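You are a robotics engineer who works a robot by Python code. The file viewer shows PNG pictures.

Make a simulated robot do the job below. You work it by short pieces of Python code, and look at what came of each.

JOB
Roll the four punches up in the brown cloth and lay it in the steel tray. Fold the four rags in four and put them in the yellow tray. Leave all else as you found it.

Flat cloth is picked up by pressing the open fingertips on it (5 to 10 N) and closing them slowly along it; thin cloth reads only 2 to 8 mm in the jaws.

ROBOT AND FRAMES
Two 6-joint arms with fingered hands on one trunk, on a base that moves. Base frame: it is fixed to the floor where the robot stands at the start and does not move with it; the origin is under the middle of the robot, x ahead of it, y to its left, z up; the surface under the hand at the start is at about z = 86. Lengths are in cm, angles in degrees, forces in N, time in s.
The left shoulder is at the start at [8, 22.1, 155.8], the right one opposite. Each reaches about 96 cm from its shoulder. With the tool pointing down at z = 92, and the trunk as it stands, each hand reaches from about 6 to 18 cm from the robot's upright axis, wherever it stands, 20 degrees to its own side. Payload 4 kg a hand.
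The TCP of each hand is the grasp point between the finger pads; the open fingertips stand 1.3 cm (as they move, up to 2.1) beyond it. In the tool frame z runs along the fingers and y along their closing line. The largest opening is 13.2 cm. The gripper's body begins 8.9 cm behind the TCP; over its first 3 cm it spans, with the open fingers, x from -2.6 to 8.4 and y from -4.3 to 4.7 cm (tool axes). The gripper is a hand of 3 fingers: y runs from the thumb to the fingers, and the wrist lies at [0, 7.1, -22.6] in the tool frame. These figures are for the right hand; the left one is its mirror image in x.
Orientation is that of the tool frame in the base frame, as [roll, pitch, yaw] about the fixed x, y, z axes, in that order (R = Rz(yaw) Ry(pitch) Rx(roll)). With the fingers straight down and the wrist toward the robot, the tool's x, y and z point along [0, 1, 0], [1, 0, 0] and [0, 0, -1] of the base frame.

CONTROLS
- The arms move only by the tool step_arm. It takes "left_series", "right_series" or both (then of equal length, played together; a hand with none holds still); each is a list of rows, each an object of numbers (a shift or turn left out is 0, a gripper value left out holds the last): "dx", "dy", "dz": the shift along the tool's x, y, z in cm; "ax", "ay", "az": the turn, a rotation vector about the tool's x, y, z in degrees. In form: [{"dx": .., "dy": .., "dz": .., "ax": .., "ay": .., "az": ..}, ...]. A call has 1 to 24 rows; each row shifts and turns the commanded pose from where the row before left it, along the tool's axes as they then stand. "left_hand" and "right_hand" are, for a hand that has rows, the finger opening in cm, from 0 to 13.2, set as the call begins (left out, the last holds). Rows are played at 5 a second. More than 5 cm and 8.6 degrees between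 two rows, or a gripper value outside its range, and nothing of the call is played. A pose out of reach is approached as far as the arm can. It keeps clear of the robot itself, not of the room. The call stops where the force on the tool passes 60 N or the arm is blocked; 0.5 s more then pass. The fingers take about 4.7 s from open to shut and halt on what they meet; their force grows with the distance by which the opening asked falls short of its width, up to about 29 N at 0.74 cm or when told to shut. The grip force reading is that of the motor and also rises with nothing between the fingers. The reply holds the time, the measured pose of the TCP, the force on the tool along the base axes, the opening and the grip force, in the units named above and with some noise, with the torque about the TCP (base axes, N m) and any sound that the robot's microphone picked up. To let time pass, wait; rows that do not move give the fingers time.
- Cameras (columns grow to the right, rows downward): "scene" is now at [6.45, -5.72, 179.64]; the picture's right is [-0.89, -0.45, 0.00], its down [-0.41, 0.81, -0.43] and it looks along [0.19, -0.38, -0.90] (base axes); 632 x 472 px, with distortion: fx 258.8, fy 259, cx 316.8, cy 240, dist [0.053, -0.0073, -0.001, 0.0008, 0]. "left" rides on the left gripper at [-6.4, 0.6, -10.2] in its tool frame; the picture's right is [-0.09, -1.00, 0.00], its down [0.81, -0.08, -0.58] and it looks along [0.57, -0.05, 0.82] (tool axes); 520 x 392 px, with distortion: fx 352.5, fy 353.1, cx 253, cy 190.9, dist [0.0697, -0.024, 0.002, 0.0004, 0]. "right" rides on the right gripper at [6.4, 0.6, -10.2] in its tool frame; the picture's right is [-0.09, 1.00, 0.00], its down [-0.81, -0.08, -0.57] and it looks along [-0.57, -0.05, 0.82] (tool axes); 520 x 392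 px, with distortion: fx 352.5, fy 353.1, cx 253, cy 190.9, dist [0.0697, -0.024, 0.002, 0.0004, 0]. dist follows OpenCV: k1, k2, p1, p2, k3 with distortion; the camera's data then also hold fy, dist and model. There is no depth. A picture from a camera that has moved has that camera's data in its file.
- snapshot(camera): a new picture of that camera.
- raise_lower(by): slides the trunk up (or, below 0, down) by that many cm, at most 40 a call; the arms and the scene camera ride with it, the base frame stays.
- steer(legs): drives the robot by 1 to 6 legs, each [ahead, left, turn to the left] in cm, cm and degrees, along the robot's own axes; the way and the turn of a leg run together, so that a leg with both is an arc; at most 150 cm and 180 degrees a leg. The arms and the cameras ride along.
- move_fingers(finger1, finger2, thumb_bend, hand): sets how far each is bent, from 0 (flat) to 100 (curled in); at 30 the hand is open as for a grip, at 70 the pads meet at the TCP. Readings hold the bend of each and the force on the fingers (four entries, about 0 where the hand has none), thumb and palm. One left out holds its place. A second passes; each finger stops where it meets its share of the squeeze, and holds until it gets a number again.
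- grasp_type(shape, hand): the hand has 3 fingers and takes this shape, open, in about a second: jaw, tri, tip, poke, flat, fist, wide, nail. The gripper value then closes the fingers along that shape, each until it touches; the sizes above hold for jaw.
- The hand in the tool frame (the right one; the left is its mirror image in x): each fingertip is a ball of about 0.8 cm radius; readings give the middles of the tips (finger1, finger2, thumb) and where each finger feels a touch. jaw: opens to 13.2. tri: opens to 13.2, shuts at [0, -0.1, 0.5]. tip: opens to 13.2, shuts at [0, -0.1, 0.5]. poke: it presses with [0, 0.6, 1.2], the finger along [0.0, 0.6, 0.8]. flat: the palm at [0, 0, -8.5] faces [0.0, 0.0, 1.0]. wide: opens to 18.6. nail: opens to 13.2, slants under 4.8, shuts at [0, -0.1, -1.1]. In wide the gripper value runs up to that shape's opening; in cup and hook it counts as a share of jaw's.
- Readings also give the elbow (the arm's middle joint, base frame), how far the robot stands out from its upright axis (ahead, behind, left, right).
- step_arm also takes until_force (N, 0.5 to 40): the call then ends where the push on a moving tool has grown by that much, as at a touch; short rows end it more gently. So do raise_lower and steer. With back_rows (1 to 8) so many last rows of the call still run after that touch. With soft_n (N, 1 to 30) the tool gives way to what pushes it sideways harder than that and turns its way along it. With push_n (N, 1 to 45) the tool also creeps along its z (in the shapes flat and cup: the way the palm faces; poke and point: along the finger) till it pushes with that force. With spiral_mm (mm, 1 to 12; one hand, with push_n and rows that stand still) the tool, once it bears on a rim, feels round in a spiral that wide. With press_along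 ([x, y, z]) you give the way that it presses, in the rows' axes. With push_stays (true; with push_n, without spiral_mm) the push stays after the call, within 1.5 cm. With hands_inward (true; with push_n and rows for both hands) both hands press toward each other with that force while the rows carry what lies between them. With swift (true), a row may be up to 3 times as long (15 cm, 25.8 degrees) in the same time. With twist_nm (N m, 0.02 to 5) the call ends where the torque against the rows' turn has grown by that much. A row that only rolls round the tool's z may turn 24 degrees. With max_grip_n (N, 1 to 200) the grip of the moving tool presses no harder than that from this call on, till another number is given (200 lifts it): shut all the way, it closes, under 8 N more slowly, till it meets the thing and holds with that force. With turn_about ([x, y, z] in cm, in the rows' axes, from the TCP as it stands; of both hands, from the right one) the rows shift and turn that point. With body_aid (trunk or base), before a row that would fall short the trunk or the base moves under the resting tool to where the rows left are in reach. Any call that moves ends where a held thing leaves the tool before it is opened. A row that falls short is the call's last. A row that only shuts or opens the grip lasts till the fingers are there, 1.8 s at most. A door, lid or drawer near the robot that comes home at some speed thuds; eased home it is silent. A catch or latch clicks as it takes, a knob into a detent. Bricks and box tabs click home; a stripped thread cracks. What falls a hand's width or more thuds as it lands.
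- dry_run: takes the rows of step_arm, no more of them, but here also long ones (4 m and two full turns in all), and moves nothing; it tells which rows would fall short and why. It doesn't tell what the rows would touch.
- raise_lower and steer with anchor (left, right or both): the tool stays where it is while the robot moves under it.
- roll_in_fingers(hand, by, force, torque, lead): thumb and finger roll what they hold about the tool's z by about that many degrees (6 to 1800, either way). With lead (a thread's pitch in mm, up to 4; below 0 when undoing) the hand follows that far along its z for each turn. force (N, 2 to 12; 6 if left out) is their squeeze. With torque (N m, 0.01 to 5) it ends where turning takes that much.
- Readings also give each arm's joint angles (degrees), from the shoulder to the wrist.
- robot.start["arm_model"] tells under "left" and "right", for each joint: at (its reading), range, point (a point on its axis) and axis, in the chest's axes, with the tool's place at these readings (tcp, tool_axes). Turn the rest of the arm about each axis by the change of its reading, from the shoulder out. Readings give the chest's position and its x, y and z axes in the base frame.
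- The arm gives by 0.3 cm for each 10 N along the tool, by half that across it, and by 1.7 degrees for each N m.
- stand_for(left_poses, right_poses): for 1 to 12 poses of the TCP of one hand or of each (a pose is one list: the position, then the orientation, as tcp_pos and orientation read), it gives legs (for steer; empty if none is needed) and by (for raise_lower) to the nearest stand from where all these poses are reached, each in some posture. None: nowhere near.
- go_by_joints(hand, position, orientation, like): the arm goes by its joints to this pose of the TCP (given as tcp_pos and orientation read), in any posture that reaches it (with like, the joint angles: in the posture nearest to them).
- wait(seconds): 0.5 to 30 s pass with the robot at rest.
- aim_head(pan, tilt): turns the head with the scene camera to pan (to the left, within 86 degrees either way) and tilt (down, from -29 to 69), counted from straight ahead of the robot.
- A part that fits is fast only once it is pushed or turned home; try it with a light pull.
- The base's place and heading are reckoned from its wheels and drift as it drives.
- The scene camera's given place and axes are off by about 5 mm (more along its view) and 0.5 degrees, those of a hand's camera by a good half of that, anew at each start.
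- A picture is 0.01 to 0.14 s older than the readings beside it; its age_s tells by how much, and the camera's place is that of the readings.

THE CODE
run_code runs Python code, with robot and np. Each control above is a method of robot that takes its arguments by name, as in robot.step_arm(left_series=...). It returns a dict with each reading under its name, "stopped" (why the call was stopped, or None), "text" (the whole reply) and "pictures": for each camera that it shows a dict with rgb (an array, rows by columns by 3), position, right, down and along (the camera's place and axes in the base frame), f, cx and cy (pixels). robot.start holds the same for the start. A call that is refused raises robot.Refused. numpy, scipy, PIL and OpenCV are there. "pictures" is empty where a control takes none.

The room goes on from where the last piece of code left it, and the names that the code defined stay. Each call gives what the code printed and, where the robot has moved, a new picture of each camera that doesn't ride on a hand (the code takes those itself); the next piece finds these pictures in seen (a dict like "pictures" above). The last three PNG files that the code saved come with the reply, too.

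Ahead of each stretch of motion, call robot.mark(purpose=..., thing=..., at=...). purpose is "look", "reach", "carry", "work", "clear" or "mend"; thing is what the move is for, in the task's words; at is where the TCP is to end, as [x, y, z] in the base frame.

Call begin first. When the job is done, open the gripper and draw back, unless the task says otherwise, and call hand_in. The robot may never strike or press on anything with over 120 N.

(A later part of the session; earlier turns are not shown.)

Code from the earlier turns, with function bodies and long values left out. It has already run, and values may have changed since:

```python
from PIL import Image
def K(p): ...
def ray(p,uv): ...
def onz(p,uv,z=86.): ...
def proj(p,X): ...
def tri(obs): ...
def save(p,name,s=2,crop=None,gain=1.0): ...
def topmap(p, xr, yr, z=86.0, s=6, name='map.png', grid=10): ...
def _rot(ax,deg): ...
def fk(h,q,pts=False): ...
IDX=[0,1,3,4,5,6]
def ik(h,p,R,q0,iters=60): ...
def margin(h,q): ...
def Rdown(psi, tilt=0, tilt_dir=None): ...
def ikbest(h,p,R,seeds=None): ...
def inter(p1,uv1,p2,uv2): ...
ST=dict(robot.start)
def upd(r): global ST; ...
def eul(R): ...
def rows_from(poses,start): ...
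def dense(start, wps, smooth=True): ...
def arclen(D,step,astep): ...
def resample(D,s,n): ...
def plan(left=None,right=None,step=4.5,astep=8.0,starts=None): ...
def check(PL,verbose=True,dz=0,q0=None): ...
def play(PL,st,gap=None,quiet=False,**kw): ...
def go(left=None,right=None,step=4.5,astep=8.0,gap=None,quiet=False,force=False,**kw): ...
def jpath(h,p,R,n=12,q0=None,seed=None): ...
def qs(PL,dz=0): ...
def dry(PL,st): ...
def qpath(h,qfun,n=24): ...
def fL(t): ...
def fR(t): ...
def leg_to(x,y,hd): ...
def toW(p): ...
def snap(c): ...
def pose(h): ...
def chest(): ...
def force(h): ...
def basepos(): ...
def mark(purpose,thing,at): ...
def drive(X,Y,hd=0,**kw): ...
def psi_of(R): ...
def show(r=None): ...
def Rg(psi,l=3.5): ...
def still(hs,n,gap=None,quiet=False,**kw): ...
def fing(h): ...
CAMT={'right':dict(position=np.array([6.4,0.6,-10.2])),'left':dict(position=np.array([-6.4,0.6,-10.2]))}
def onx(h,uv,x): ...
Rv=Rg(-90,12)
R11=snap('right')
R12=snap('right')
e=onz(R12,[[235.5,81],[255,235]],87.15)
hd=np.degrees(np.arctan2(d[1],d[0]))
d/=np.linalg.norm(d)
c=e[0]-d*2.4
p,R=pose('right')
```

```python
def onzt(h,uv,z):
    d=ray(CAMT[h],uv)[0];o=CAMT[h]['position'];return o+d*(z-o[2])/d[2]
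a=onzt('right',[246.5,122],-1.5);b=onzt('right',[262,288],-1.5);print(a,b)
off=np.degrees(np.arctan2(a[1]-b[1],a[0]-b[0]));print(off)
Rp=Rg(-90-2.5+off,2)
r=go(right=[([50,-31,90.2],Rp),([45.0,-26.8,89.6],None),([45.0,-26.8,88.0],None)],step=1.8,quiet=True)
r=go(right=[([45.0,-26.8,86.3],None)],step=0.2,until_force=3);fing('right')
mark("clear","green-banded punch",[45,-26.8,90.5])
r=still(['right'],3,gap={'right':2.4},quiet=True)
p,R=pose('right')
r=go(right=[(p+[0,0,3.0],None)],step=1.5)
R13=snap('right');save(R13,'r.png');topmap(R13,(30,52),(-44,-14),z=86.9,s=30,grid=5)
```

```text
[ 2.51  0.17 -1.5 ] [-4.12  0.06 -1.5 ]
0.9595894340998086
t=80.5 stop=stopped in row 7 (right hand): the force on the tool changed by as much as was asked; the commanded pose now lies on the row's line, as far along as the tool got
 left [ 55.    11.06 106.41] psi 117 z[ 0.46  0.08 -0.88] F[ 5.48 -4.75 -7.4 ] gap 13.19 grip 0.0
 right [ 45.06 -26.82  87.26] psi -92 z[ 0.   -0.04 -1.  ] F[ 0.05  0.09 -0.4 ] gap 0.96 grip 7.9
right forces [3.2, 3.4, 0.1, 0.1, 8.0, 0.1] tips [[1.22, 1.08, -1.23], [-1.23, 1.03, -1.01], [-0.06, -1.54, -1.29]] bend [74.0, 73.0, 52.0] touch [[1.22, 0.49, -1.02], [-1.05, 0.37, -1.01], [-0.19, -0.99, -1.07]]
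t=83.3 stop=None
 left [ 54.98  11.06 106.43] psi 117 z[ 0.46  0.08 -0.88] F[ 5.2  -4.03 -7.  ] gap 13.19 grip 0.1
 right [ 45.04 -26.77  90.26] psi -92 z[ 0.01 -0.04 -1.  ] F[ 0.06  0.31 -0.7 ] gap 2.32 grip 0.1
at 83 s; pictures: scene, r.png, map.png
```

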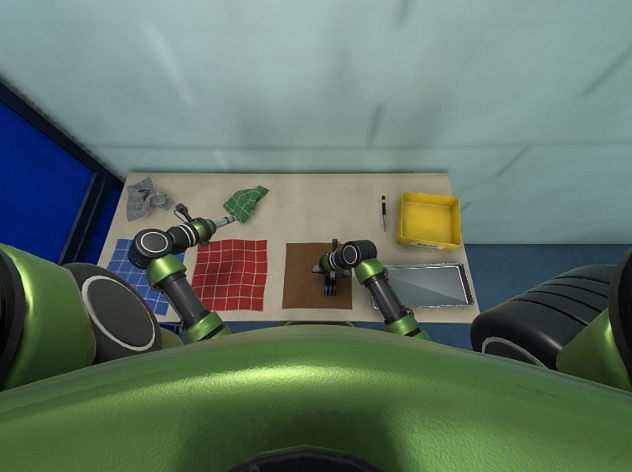

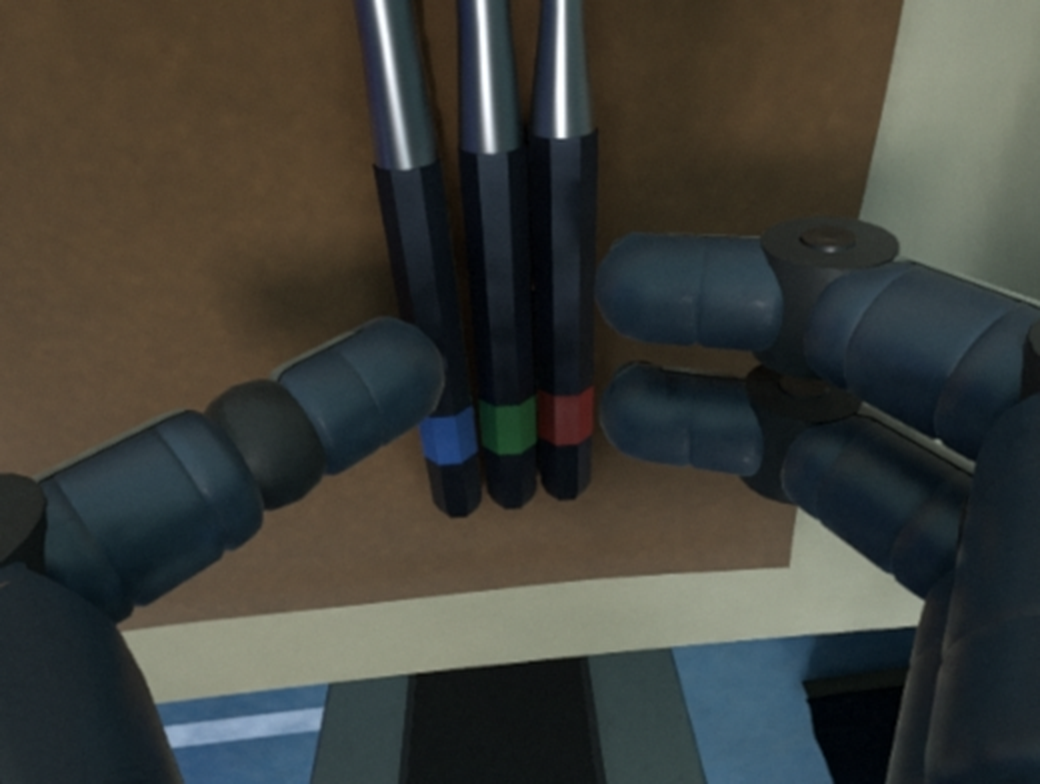

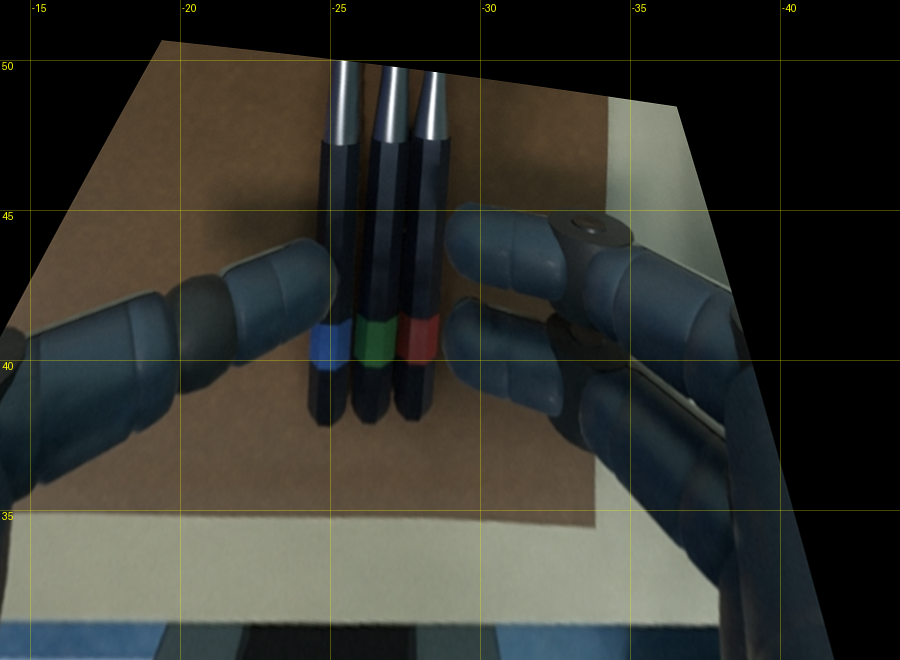

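```python
mark("reach","yellow-banded punch",[72.9,-47.5,86.5])
PL,st=plan(right=[([55,-35,94],Rg(-92,6)),([72.6,-46.5,94],Rg(-93,15)),([72.8,-47.8,86],None),([72.8,-46,85.8],Rg(-93,2))],step=3);check(PL);dry(PL,st)
r=go(right=[([55,-35,94],Rg(-92,6)),([72.6,-46.5,93],Rg(-93,15))],step=3)
R14=snap('right');save(R14,'r.png');topmap(R14,(58,84),(-62,-38),z=86.6,s=30,grid=5);print(ST['chest position'])
```

```text
right rows 16 min margin 24 err 0.01 maxjump 10 end q [  9.  33.   0.  32.  40. -74.  70.]
every row is in reach
t=86.3 stop=None
 left [ 54.98  11.04 106.44] psi 117 z[ 0.46  0.08 -0.88] F[ 5.71 -3.73 -6.9 ] gap 13.19 grip 0.1
 right [ 72.64 -46.51  92.89] psi -93 z[-0.02 -0.26 -0.97] F[-0.04  0.14  0.  ] gap 2.35 grip 0.0
[-12.88, -21.84, 155.83]
at 86 s; pictures: scene, r.png, map.png
```

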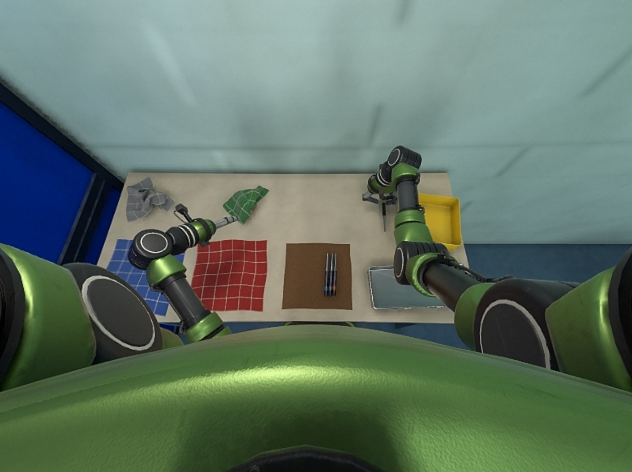

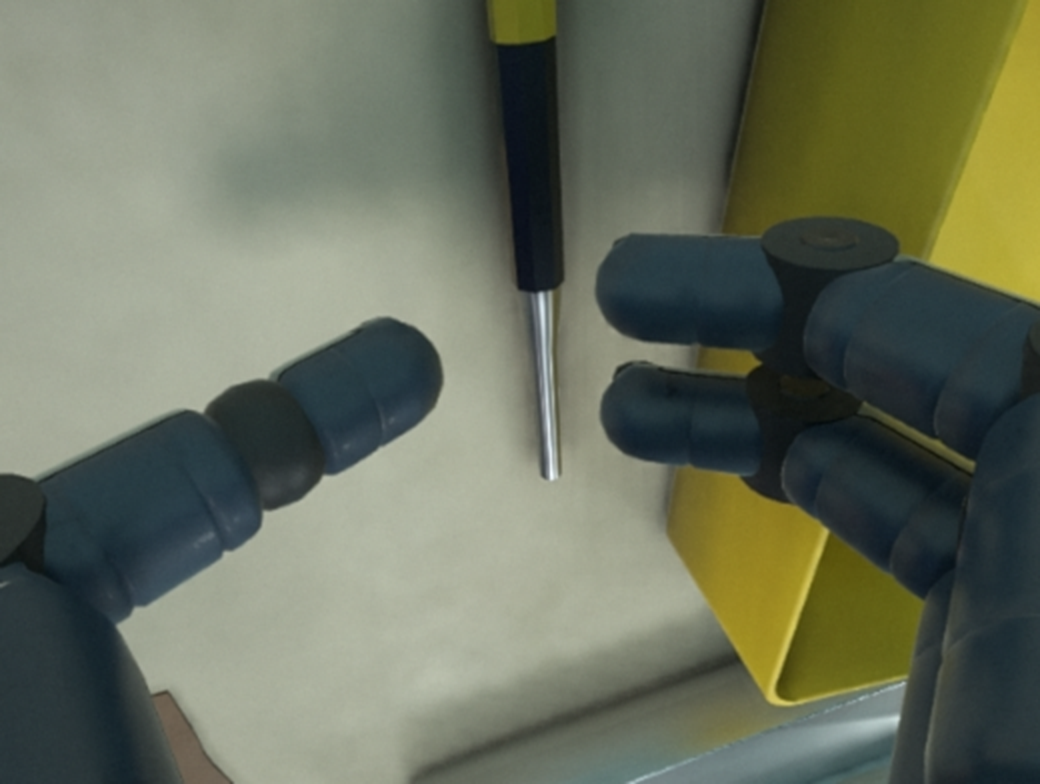

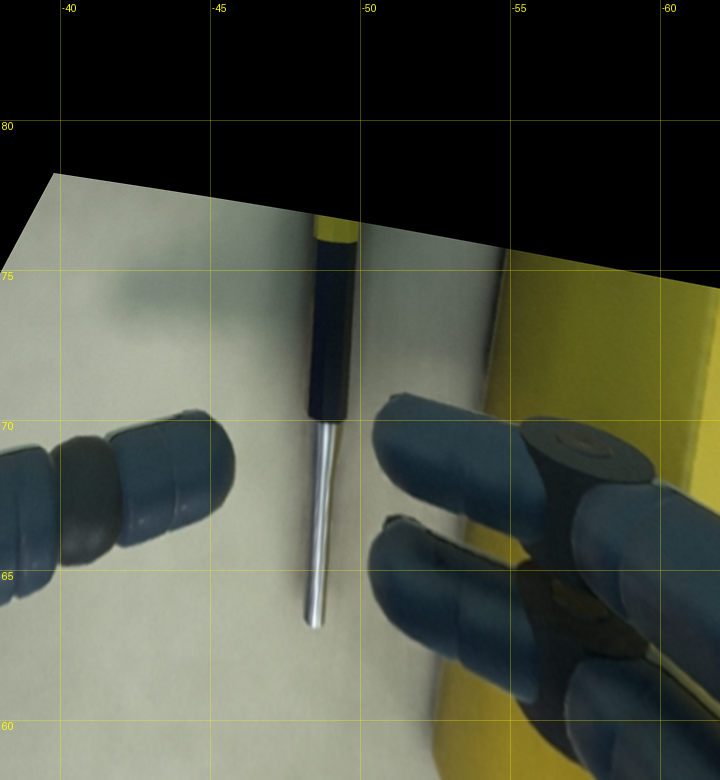

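```python
r=go(right=[([72.7,-47.6,89],Rg(-93,15)),([72.7,-48.3,87.2],None)],step=1.2,quiet=True)
r=go(right=[([72.7,-48.35,86.45],None)],step=0.2,until_force=3);fing('right')
r=go(right=[([72.75,-47.3,86.4],Rg(-93,11)),([72.8,-46.0,86.1],Rg(-93,2))],step=0.3,astep=2,until_force=8);fing('right')
R15=snap('right');save(R15,'r.png')
```

```text
t=89.2 stop=None
 left [ 55.    11.03 106.44] psi 117 z[ 0.46  0.08 -0.88] F[ 5.63 -3.46 -6.6 ] gap 13.19 grip 0.1
 right [ 72.71 -48.36  86.47] psi -93 z[-0.01 -0.26 -0.97] F[-0.11 -0.4   0.  ] gap 2.35 grip 0.0
right forces [0.0, 0.0, 0.0, 0.0, 0.1, 0.1] tips [[1.21, 1.98, -1.04], [-1.23, 2.01, -1.09], [0.08, -2.06, -1.16]] bend [68.0, 68.0, 48.0] touch [[1.22, 0.49, -1.02], [-1.05, 0.37, -1.01], [-0.19, -0.99, -1.07]]
t=91.8 stop=None
 left [ 54.99  11.03 106.44] psi 117 z[ 0.46  0.08 -0.88] F[ 5.33 -4.21 -6.6 ] gap 13.19 grip 0.0
 right [ 72.89 -46.03  86.08] psi -93 z[-0.   -0.03 -1.  ] F[ 0.07 -0.5  -0.2 ] gap 2.38 grip 0.1
right forces [0.1, 0.4, 0.0, 0.0, 0.0, 0.1] tips [[1.21, 1.98, -1.04], [-1.23, 2.01, -1.09], [0.08, -2.06, -1.16]] bend [68.0, 68.0, 48.0] touch [None, [-1.19, 1.33, -0.75], None]
at 92 s; pictures: scene, r.png
```

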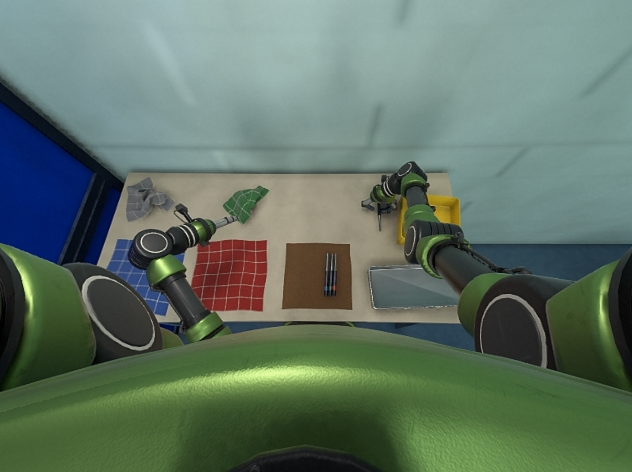

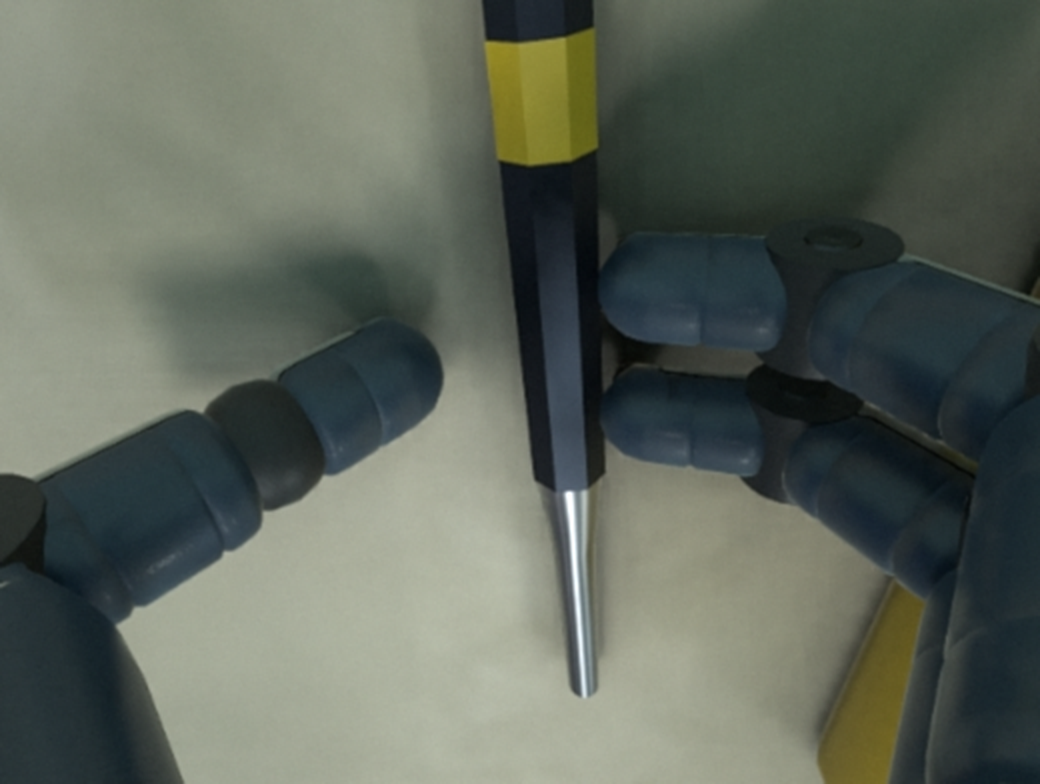

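```python
r=go(right=[([72.9,-46.3,85.4],None)],step=0.2,until_force=3,quiet=True)
r=still(['right'],4,gap={'right':0},max_grip_n=8,push_n=3);fing('right')
mark("carry","yellow-banded punch",[47,-26.2,87.3])
p,R=pose('right')
r=go(right=[(p+[0,0.5,3.2],None)],step=0.8);fing('right')
assert ST['right_finger_gap']>0.7
T=ST['right_touch'];yc=((T[0][1]+T[1][1])/2+T[2][1])/2;print(yc)
r=go(right=[([60,-35,90.8],Rg(-93,2)),([47.0,-26.15+yc,89.8],None),([47.0,-26.15+yc,88.0],None)],step=2.2,quiet=True)
r=go(right=[([47.0,-26.15+yc,86.5],None)],step=0.2,until_force=3);fing('right')
save(snap('right'),'r0.png')
```

```text
t=95.3 stop=None
 left [ 54.98  11.04 106.44] psi 117 z[ 0.46  0.08 -0.88] F[ 5.75 -3.65 -6.7 ] gap 13.19 grip 0.0
 right [ 72.92 -46.08  85.82] psi -93 z[-0.   -0.03 -1.  ] F[-0.79  0.44  3.1 ] gap 0.99 grip 7.3
right forces [3.3, 4.3, 0.0, 0.0, 8.1, 0.0] tips [[1.17, 1.24, -1.07], [-1.23, 1.28, -1.03], [0.05, -1.31, -1.35]] bend [72.0, 72.0, 54.0] touch [[1.23, 0.69, -1.14], [-1.13, 0.74, -1.08], [0.0, -0.68, -1.17]]
t=96.9 stop=None
 left [ 55.    11.02 106.44] psi 117 z[ 0.46  0.08 -0.88] F[ 5.82 -4.14 -6.8 ] gap 13.19 grip 0.0
 right [ 72.81 -45.57  88.9 ] psi -93 z[-0.   -0.03 -1.  ] F[-0.17  0.1  -1.5 ] gap 0.96 grip 8.0
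right forces [3.1, 3.5, 0.1, 0.0, 6.3, 0.1] tips [[1.17, 1.24, -1.07], [-1.23, 1.28, -1.03], [0.02, -1.31, -1.17]] bend [72.0, 72.0, 54.0] touch [[1.21, 0.65, -1.02], [-1.11, 0.7, -1.06], [0.0, -0.71, -1.16]]
-0.01749999999999996
t=102.5 stop=stopped in row 7 (right hand): the force on the tool changed by as much as was asked; the commanded pose now lies on the row's line, as far along as the tool got
 left [ 55.    11.07 106.41] psi 117 z[ 0.46  0.08 -0.88] F[ 5.72 -4.32 -6.6 ] gap 13.19 grip 0.0
 right [ 47.09 -26.1   87.32] psi -93 z[-0.01 -0.03 -1.  ] F[-0.55  0.65 -0.7 ] gap 0.84 grip 7.9
right forces [3.2, 4.1, 0.0, 0.0, 6.3, 0.0] tips [[1.23, 1.22, -1.21], [-1.27, 1.27, -1.21], [0.02, -1.31, -1.17]] bend [73.0, 73.0, 55.0] touch [[1.46, 0.62, -0.69], [-0.9, 0.6, -0.68], [-0.08, -0.56, -0.96]]
at 103 s; pictures: scene, r0.png
```

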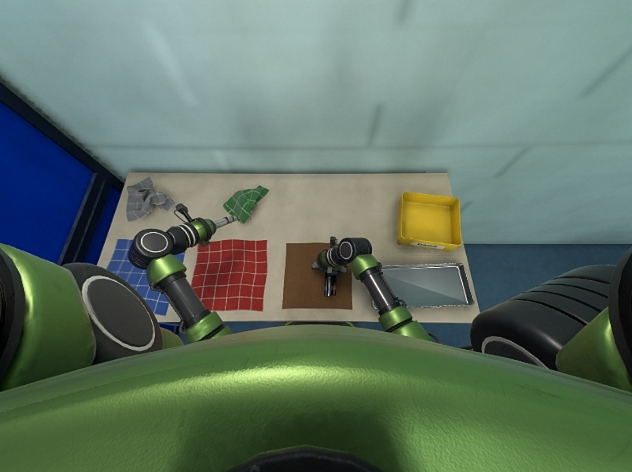

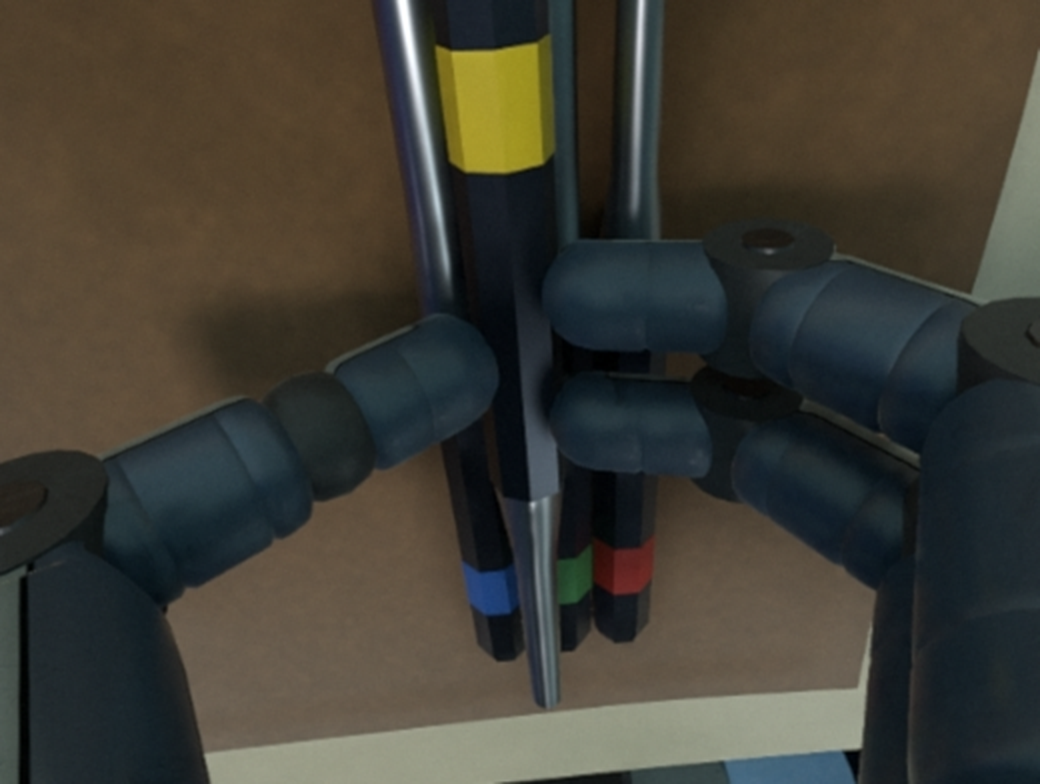

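```python
mark("clear","yellow-banded punch",[48,-28,93])
r=still(['right'],3,gap={'right':2.4},quiet=True)
p,R=pose('right')
r=go(right=[(p+[0,0,2.5],None),([49,-29,94.5],Rg(-90,2))],step=1.5)
R16=snap('right');save(R16,'r.png');topmap(R16,(30,60),(-44,-8),z=86.3,s=26,grid=5)
```

```text
t=106.0 stop=None
 left [ 55.    11.06 106.43] psi 117 z[ 0.46  0.08 -0.88] F[ 5.38 -4.12 -6.7 ] gap 13.19 grip 0.0
 right [ 49.04 -28.93  94.49] psi -90 z[-0.   -0.03 -1.  ] F[-0.38  0.55 -0.4 ] gap 2.38 grip 0.0
at 106 s; pictures: scene, r.png, map.png
```

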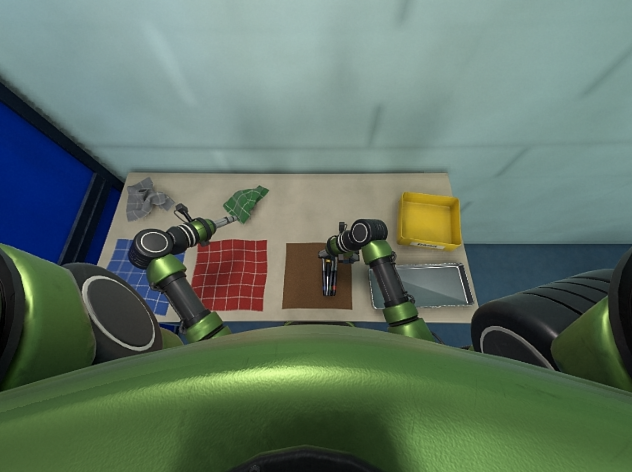

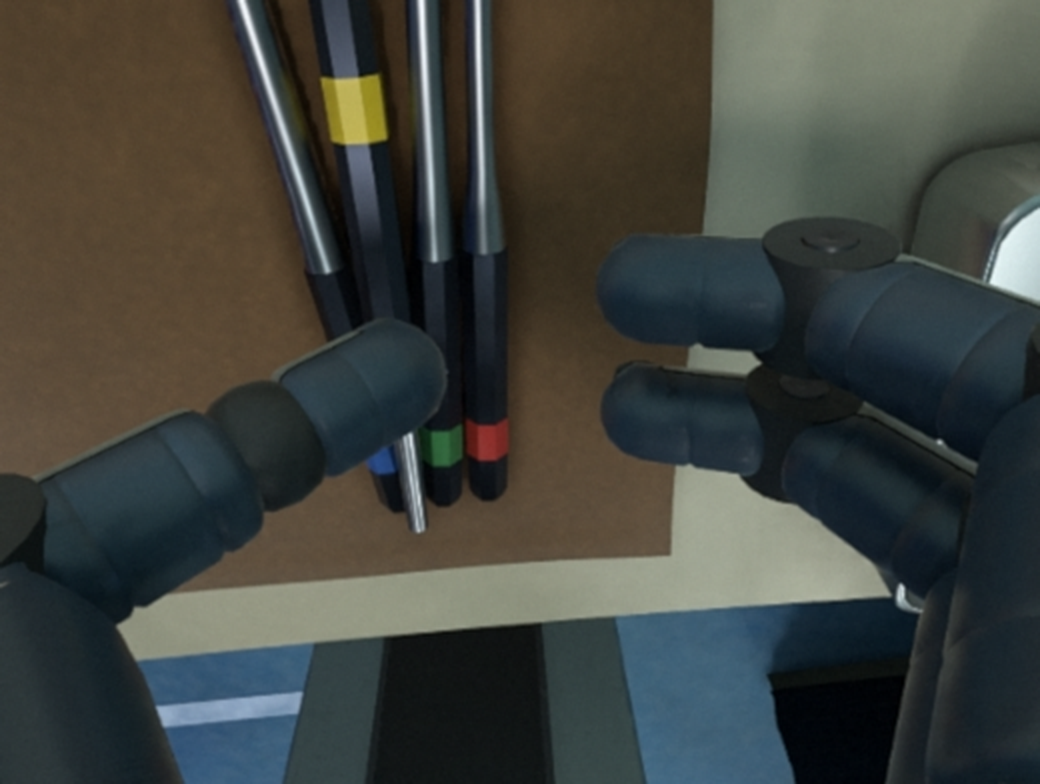

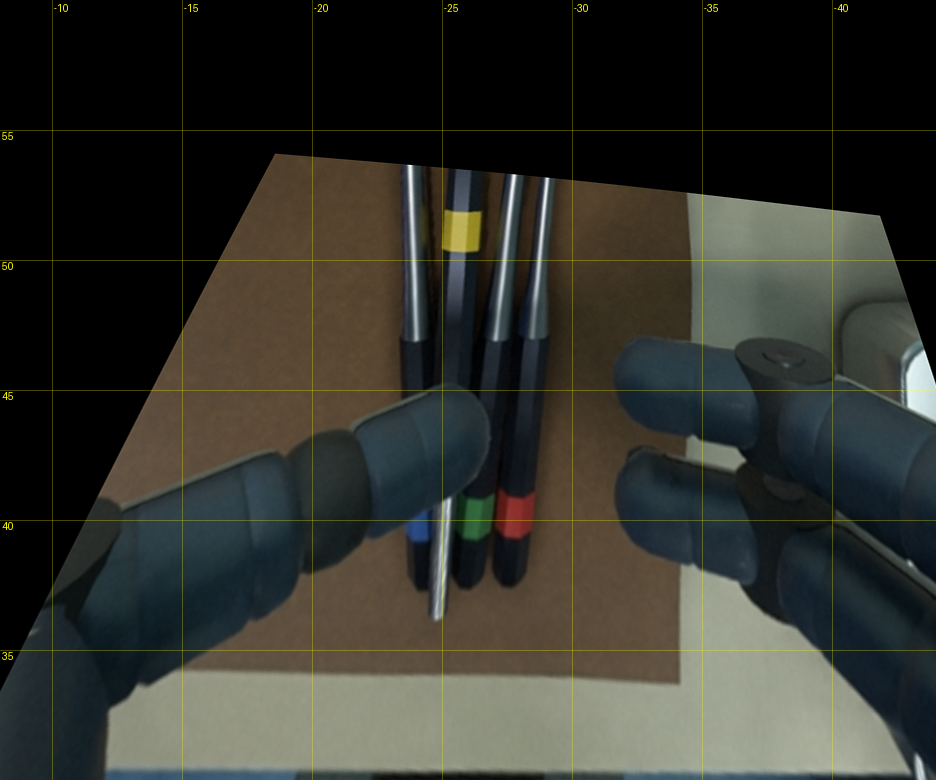

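```python
def Rx(a): return _rot([1.,0,0],a)   # +a: tool z leans toward +Y
def scan(h,poses,db=(0,0,0),seed=None):
    c,C=chest();c=c+np.array(db);out=[];q=seed
    for p,R in poses:
        pl=C.T@(np.array(p,float)-c);Rl=C.T@R
        if q is None:
            q=ikbest(h,pl,Rl,seeds=[[0,0,0,90,50,-80,80],[20,-10,0,110,50,-80,80],[-30,0,0,100,50,-60,90]]);e=0
            if q is None: out.append('none');continue
        else: q,e=ik(h,pl,Rl,q)
        pts=fk(h,q,True)[2]
        out.append(f'{np.round(q[IDX]).astype(int).tolist()} m{margin(h,q):.0f} e{e:.1f} elb{np.round(C@pts[3]+c)}')
    return out
for db in ((0,0,0),(-8,0,0)):
  for h,X in (('left',35.6),('right',56.3),('left',56.3),('right',35.6)):
    s=1 if h=='left' else -1
    print(db,h,X)
    for l in scan(h,[([X,-32.5,87.6],Rdown(90*s)),([X,-28,93],Rx(-20)@Rdown(90*s)),([X,-22,89],Rx(-45)@Rdown(90*s)),([X,-11.5,87.6],Rdown(90*s)),([X,-22,99],Rdown(90*s)),([X,-35,89],Rx(35)@Rdown(90*s))],db): print('   ',l)
```

```text
(0, 0, 0) left 35.6
    [-59, -11, 93, 26, -50, 138] m34 e0.0 elb[ 18.   3. 118.]
    [-42, -25, 107, 57, -50, 106] m40 e0.0 elb[ 11.   9. 120.]
    [-5, -25, 85, 88, -83, 61] m32 e0.0 elb[  8.   1. 120.]
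    [-17, -31, 108, 41, -69, 94] m35 e0.0 elb[  5.   5. 122.]
    [-45, -25, 124, 29, -70, 132] m23 e0.0 elb[ 11.   9. 120.]
    [-70, 13, 69, 2, -77, 160] m12 e0.0 elb[ 24. -11. 120.]
(0, 0, 0) right 56.3
    [-7, -2, 84, 40, -80, 90] m35 e0.0 elb[ 23. -43. 118.]
    [-25, 2, 91, 18, -85, 115] m30 e0.0 elb[ 25. -42. 119.]
    [-42, 20, 56, -4, -79, 133] m36 e0.0 elb[ 32. -33. 122.]
    [-35, 11, 69, 37, -60, 112] m55 e0.0 elb[ 29. -38. 120.]
    [-22, 1, 100, 37, -85, 114] m30 e0.0 elb[ 25. -42. 118.]
    [16, 4, 66, 70, -99, 66] m16 e0.0 elb[ 27. -46. 119.]
(0, 0, 0) left 56.3
    [-36, 12, 68, 37, -60, 112] m55 e0.0 elb[ 29.  -6. 120.]
    [-21, 2, 83, 60, -69, 97] m46 e0.0 elb[ 25.  -1. 118.]
    [-2, 6, 57, 87, -86, 63] m29 e0.0 elb[ 28.   0. 119.]
    [-8, -1, 84, 40, -80, 91] m35 e0.0 elb[ 23.  -0. 118.]
    [-23, 2, 100, 36, -85, 115] m30 e0.0 elb[ 25.  -2. 118.]
    [-50, 37, 29, 4, -63, 138] m27 e0.0 elb[ 37. -19. 128.]
(0, 0, 0) right 35.6
    [-15, -32, 108, 41, -70, 93] m34 e0.0 elb[  4. -48. 122.]
    [-48, -24, 114, 14, -76, 136] m33 e0.0 elb[ 13. -52. 120.]
    [-65, -2, 84, -2, -87, 155] m17 e0.0 elb[ 21. -41. 118.]
    [-59, -12, 94, 26, -50, 138] m34 e0.0 elb[ 18. -47. 118.]
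    [-44, -26, 124, 30, -70, 131] m23 e0.0 elb[ 11. -53. 121.]
    [33, -24, 91, 61, -113, 57] m2 e0.0 elb[ 10. -37. 120.]
(-8, 0, 0) left 35.6
    [-48, -4, 86, 32, -55, 126] m46 e0.0 elb[ 13.  -1. 118.]
    [-31, -16, 100, 58, -61, 102] m47 e0.0 elb[  7.   4. 119.]
    [-4, -14, 78, 87, -85, 64] m30 e0.0 elb[  7.   1. 119.]
    [-12, -20, 101, 41, -76, 93] m39 e0.0 elb[  3.   2. 119.]
    [-33, -15, 116, 33, -79, 123] m31 e0.0 elb[  7.   4. 119.]
    [-61, 19, 61, 3, -75, 151] m21 e0.0 elb[ 20. -13. 122.]
(-8, 0, 0) right 56.3
    [-5, 11, 68, 41, -79, 88] m36 e0.0 elb[ 23. -43. 120.]
    [-21, 14, 76, 19, -83, 110] m32 e0.0 elb[ 24. -39. 121.]
    [-37, 38, 26, -4, -67, 128] m24 e0.0 elb[ 33. -28. 128.]
    [-30, 24, 49, 41, -59, 103] m47 e0.0 elb[ 29. -34. 123.]
    [-18, 13, 86, 38, -85, 110] m30 e0.0 elb[ 24. -40. 120.]
    [13, 19, 45, 71, -94, 62] m21 e0.0 elb[ 28. -47. 122.]
(-8, 0, 0) left 56.3
    [-31, 25, 48, 41, -58, 103] m46 e0.0 elb[ 29.  -9. 124.]
    [-18, 14, 67, 61, -71, 91] m44 e0.0 elb[ 25.  -4. 120.]
    [-2, 24, 30, 87, -86, 54] m28 e0.0 elb[ 31.  -0. 123.]
    [-6, 12, 68, 41, -78, 88] m37 e0.0 elb[ 24.  -1. 120.]
    [-19, 13, 85, 38, -85, 110] m30 e0.0 elb[ 24.  -4. 120.]
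    [-44, 49, 11, 4, -56, 131] m9 e3.3 elb[ 34. -21. 134.]
(-8, 0, 0) right 35.6
    [-10, -20, 101, 41, -76, 92] m39 e0.0 elb[  3. -46. 119.]
    [-36, -14, 107, 16, -81, 125] m34 e0.0 elb[  8. -47. 119.]
    [-54, 5, 77, -3, -85, 145] m27 e0.0 elb[ 16. -38. 119.]
    [-47, -4, 87, 32, -56, 125] m47 e0.0 elb[ 13. -43. 118.]
    [-32, -16, 117, 34, -79, 122] m30 e0.0 elb[  7. -47. 119.]
    [23, -14, 84, 67, -106, 64] m9 e0.0 elb[  7. -42. 119.]
at 106 s; pictures: none, as the robot has not moved
```

```python
mark("reach","brown cloth: corners of its right edge",[56.3,-32.8,88])
WL=[([42,-10,100],Rdown(100,10,0)),([36,-29,94],Rg(90,3)),([35.8,-32.4,91.5],Rg(90,3))]
WR=[([54,-32,94],Rg(-90,3)),([56.3,-32.8,91.5],Rg(-90,3))]
PL,st=plan(WL,WR,step=3);check(PL);dry(PL,st)
upd(robot.grasp_type(shape='jaw',hand='right'))
r=go(WL,WR,step=3,gap={'left':2.6,'right':2.6},max_grip_n=200)
L17=snap('left');R17=snap('right');save(L17,'l.png');save(R17,'r.png')
a=topmap(L17,(28,45),(-44,-20),z=86.05,s=26,grid=5,name=None);b=topmap(R17,(45,62),(-44,-20),z=86.05,s=26,grid=5,name=None)
Image.fromarray(np.vstack([np.array(b),np.array(a)])).save('map.png')
```

```text
left rows 17 min margin 17 err 0.00 maxjump 9 end q [-60. -11.   0. 100.  21. -59. 144.]
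right rows 17 min margin 28 err 0.01 maxjump 1 end q [ -8.  -3.   0.  92.  37. -85.  96.]
left hand would fall short: row 3, 4, 5, 6, 7, 8, 9, 10, 11, 12, 13, 14, 15, 16, 17 (row 3: the arm would meet the robot's body; short by 0.7 cm and 1.0 degrees; another posture of the arm reaches the last pose; with body_aid the robot looks for a place from which the rows are in reach)
t=108.1 stop=None
 left [ 50.79   4.35 104.39] psi 112 z[ 0.38  0.04 -0.93] F[ 5.82 -4.14 -7.1 ] gap 6.41 grip 0.0
 right [ 50.39 -29.83  94.38] psi -90 z[-0.   -0.04 -1.  ] F[-0.4   0.11 -0.3 ] gap 5.97 grip 0.0
at 108 s; pictures: scene, l.png, r.png, map.png
```

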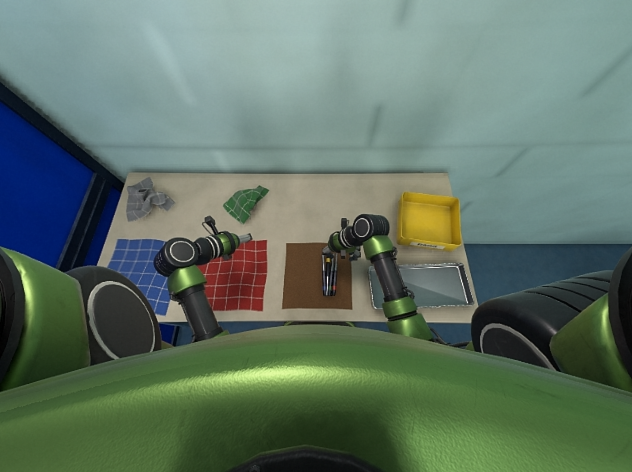

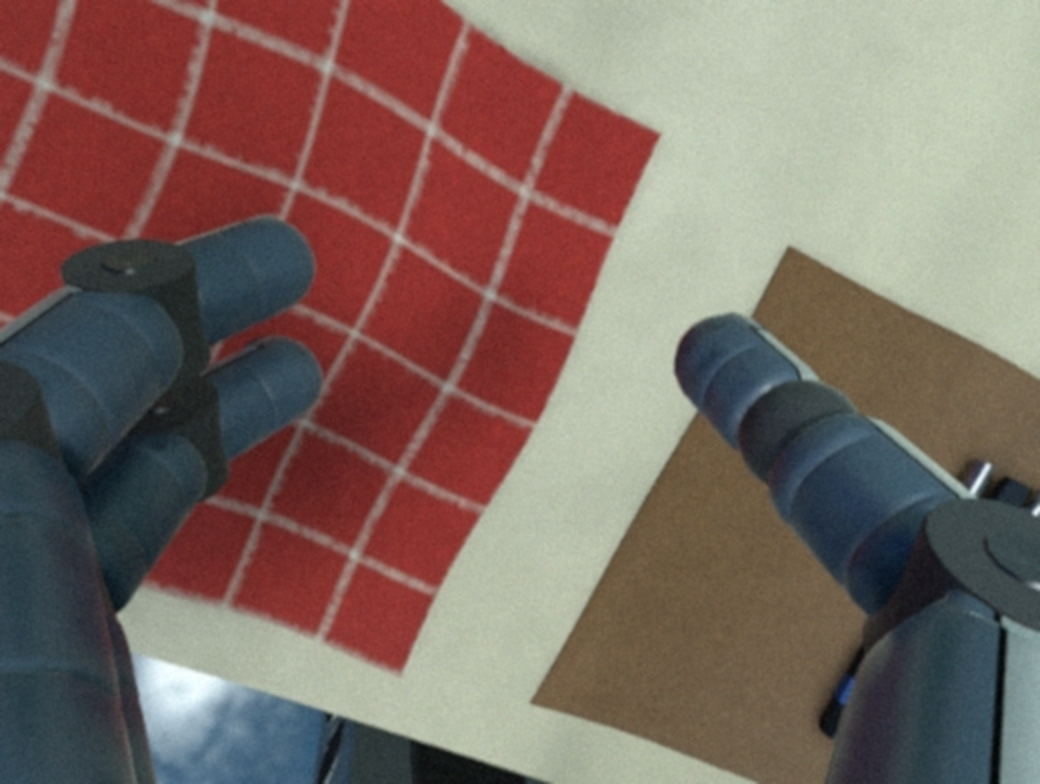

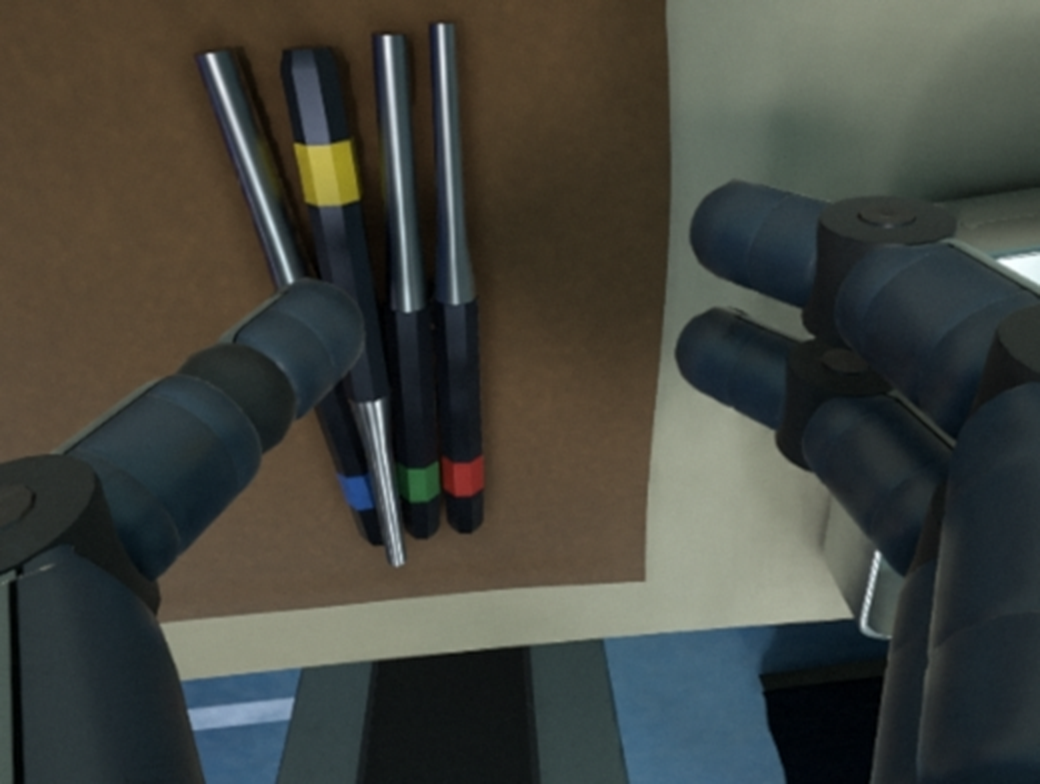

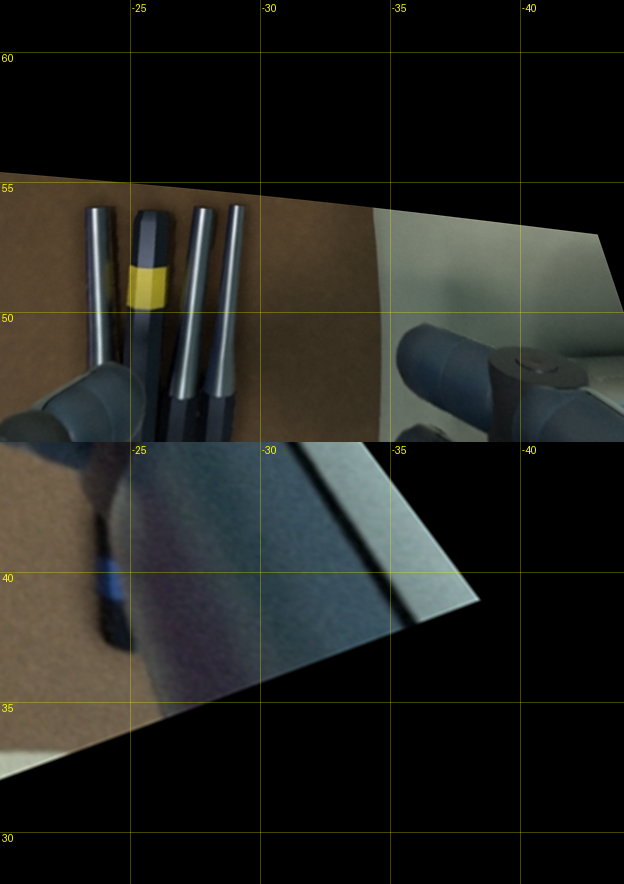

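```python
print(ST['left_joint angles'],ST['right_joint angles']);print(ST['text'][-500:])
def drytext(PL,st):
    # long paths are thinned to 24 rows
    n=len(next(iter(PL.values())));idx=np.unique(np.round(np.linspace(0,n-1,min(n,24))).astype(int))
    t=robot.dry_run(**{h+'_series':rows_from([PL[h][i] for i in idx],st[h]) for h in PL})['text']
    return '\n'.join(l for l in t.split('\n') if 'fingertips' not in l)
def dry(PL,st): print(drytext(PL,st))
def go(left=None,right=None,step=4.5,astep=8.0,gap=None,quiet=False,force=False,**kw):
    PL,st=plan(left,right,step,astep)
    t=drytext(PL,st)
    if not force and 'fall short' in t:
        print(t);check(PL);raise RuntimeError('path not reachable')
    return play(PL,st,gap,quiet,**kw)
for WL in ([([54,-10,98],Rdown(95,5,0)),([45,-29,94],Rg(90,3)),([35.8,-32.4,91.5],Rg(90,3))],
           [([54,-10,98],Rdown(95,5,0)),([56,-29,94],Rg(90,3))],
           [([52,0,94],Rdown(95,0,0)),([30,0,94],Rg(90,3))],
           [([52,-12,94],Rdown(95,0,0)),([30,-12,94],Rg(90,3))],
           [([52,-22,94],Rdown(95,0,0)),([30,-22,94],Rg(90,3))],
           [([52,12,94],Rdown(95,0,0)),([30,12,94],Rg(90,3))]):
    PL,st=plan(WL,None,step=2.5);t=drytext(PL,st);print(t[:230]);Q=qs(PL)['left']
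    import re
    m=re.search(r'row (\d+)',t)
    if m: i=int(m.group(1))-1;print('  first bad',PL['left'][i][0],Q[i],len(Q))
```

```text
[26.6, -25.5, 0.0, 128.9, 47.7, -86.5, 82.3] [-14.7, -11.3, 0.0, 105.9, 36.4, -84.6, 104.9]
joint angles: [-14.7, -11.3, 0.0, 105.9, 36.4, -84.6, 104.9]
right_elbow: [-30.9, -36.7, 118.3]
left joints allow a turn about the tool's z of: [40.0, 0.0]
right joints allow a turn about the tool's z of: [50.0, -50.0]
trunk travel left (down, up): [-81.1, 2.9]
robot x, y, heading: [-12.9, -21.39, -60.7]
stands out: [47.0, 29.0, 38.0, 31.0]
chest position: [-12.93, -21.68, 155.83]
chest axes: [[0.4878, -0.873, -0.001], [0.873, 0.4878, -0.0002], [0.0007, -0.0007, 1.0]]
head pan, tilt: [0.1, 68.0]
every row is in reach
every row is in reach
left hand would fall short: row 10, 11, 12, 13, 14 (row 10: the arm would meet the robot's body; short by 0.9 cm and 0.0 degrees; the last pose is in reach with the trunk moved by -70.0 cm; with body_aid the robot looks for a plac
  first bad [39.52  0.   94.  ] [ 17.34 -27.81   0.   117.16  37.15 -99.01  77.49   0.  ] 14
every row is in reach
left hand would fall short: row 1, 2, 3, 4, 5, 6, 7 (row 1: the arm would meet the robot's body; short by 2.3 cm and 2.0 degrees; another posture of the arm reaches the last pose; with body_aid the robot looks for a place from whi
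  first bad [ 50.89   2.12 103.51] [ 20.08 -24.95   0.   127.5   45.2  -83.82  86.35   0.  ] 21
left hand would fall short: row 10, 11, 12, 13, 14 (row 10: joint 5 at its end (1 is at the shoulder); short by 1.3 cm and 0.0 degrees; the last pose is in reach with the trunk moved by -70.0 cm; with body_aid the robot looks for 
  first bad [39.99 12.   94.  ] [  42.54  -17.62    0.    110.24   31.59 -115.     57.75    0.68] 14
at 109 s; pictures: scene
```

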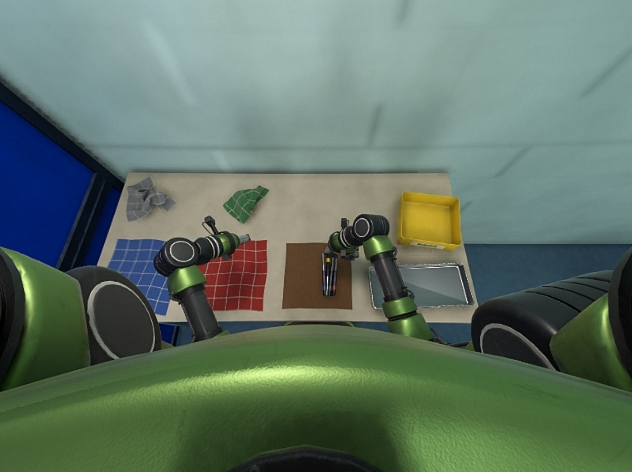

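```python
WL=[([49,-7,99],Rdown(98,8,0)),([39,-22,95],Rg(92,3)),([35.8,-32.4,91.5],Rg(90,3))]
WR=[([55,-32.5,94],Rg(-90,3)),([56.3,-32.8,91.5],Rg(-90,3))]
r=go(WL,WR,step=3)
def two(Lp,Rp,name='map.png',lx=(28,45),rx=(45,62),yr=(-44,-20),z=86.05,s=26):
    a=topmap(Lp,lx,yr,z=z,s=s,grid=5,name=None);b=topmap(Rp,rx,yr,z=z,s=s,grid=5,name=None)
    Image.fromarray(np.vstack([np.array(b),np.array(a)])).save(name)
def both(name='h.png',s=1.5):
    Lp=snap('left');Rp=snap('right');save(np.hstack([Lp['rgb'],Rp['rgb']]),name,s=s,gain=1.15);return Lp,Rp
L17,R17=both();two(L17,R17);fing('left');fing('right')
```

```text
left hand would fall short: row 1, 2, 3 (row 1: the arm would meet the robot's body; short by 2.5 cm and 4.0 degrees; another posture of the arm reaches the last pose; with body_aid the robot looks for a place from which the rows are in reach)
left rows 15 min margin 20 err 0.00 maxjump 7 end q [-60. -10.   0. 100.  21. -59. 144.]
right rows 15 min margin 27 err 0.01 maxjump 1 end q [ -8.  -3.   0.  92.  37. -85.  96.]
Traceback (most recent call last):
  File "code43", line 4, in <module>
    r=go(WL,WR,step=3)
  File "code42", line 13, in go
    print(t);check(PL);raise RuntimeError('path not reachable')
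                       ^^^^^^^^^^^^^^^^^^^^^^^^^^^^^^^^^^^^^^^^
RuntimeError: path not reachable
at 109 s; pictures: scene
```

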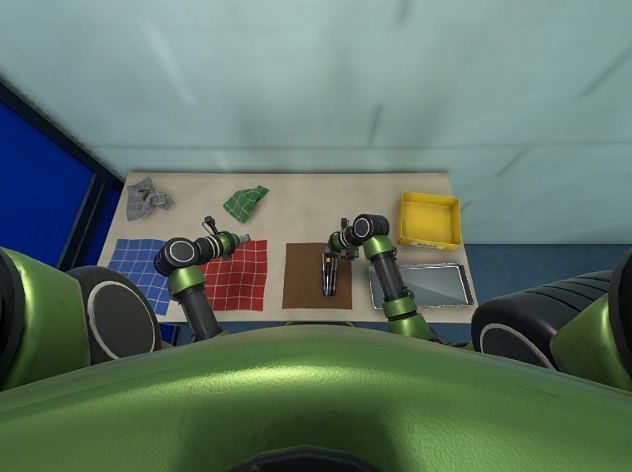

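```python
WL=[([52.5,-2,101],Rdown(102,10,0)),([48,-13,97],Rdown(94,3,0)),([39,-24,94.5],Rg(90,3)),([35.8,-32.4,91.5],Rg(90,3))]
r=go(WL,WR,step=3)
def two(Lp,Rp,name='map.png',lx=(28,45),rx=(45,62),yr=(-44,-20),z=86.05,s=26):
    a=topmap(Lp,lx,yr,z=z,s=s,grid=5,name=None);b=topmap(Rp,rx,yr,z=z,s=s,grid=5,name=None)
    Image.fromarray(np.vstack([np.array(b),np.array(a)])).save(name)
def both(name='h.png',s=1.5):
    Lp=snap('left');Rp=snap('right');save(np.hstack([Lp['rgb'],Rp['rgb']]),name,s=s,gain=1.15);return Lp,Rp
L17,R17=both();two(L17,R17);fing('left');fing('right')
```

```text
t=112.5 stop=None
 left [ 35.76 -32.51  91.52] psi 90 z[ 0.    0.05 -1.  ] F[ 6.02 -4.82 -6.1 ] gap 2.55 grip 0.1
 right [ 56.33 -32.81  91.47] psi -90 z[ 0.   -0.05 -1.  ] F[-0.17  0.1   0.1 ] gap 2.58 grip 0.1
left forces [0.0, 0.1, 0.0, 0.0, 0.0, 0.1] tips [[-1.23, 2.12, 0.5], [1.19, 2.11, 0.52], [-0.02, -2.15, 0.37]] bend [62.0, 62.0, 62.0] touch None
right forces [0.1, 0.0, 0.0, 0.0, 0.0, 0.0] tips [[1.18, 2.18, 0.56], [-1.22, 2.15, 0.48], [0.08, -2.22, 0.37]] bend [62.0, 62.0, 62.0] touch [[1.46, 0.62, -0.69], [-0.9, 0.6, -0.68], [-0.08, -0.56, -0.96]]
at 113 s; pictures: scene, h.png, map.png
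```

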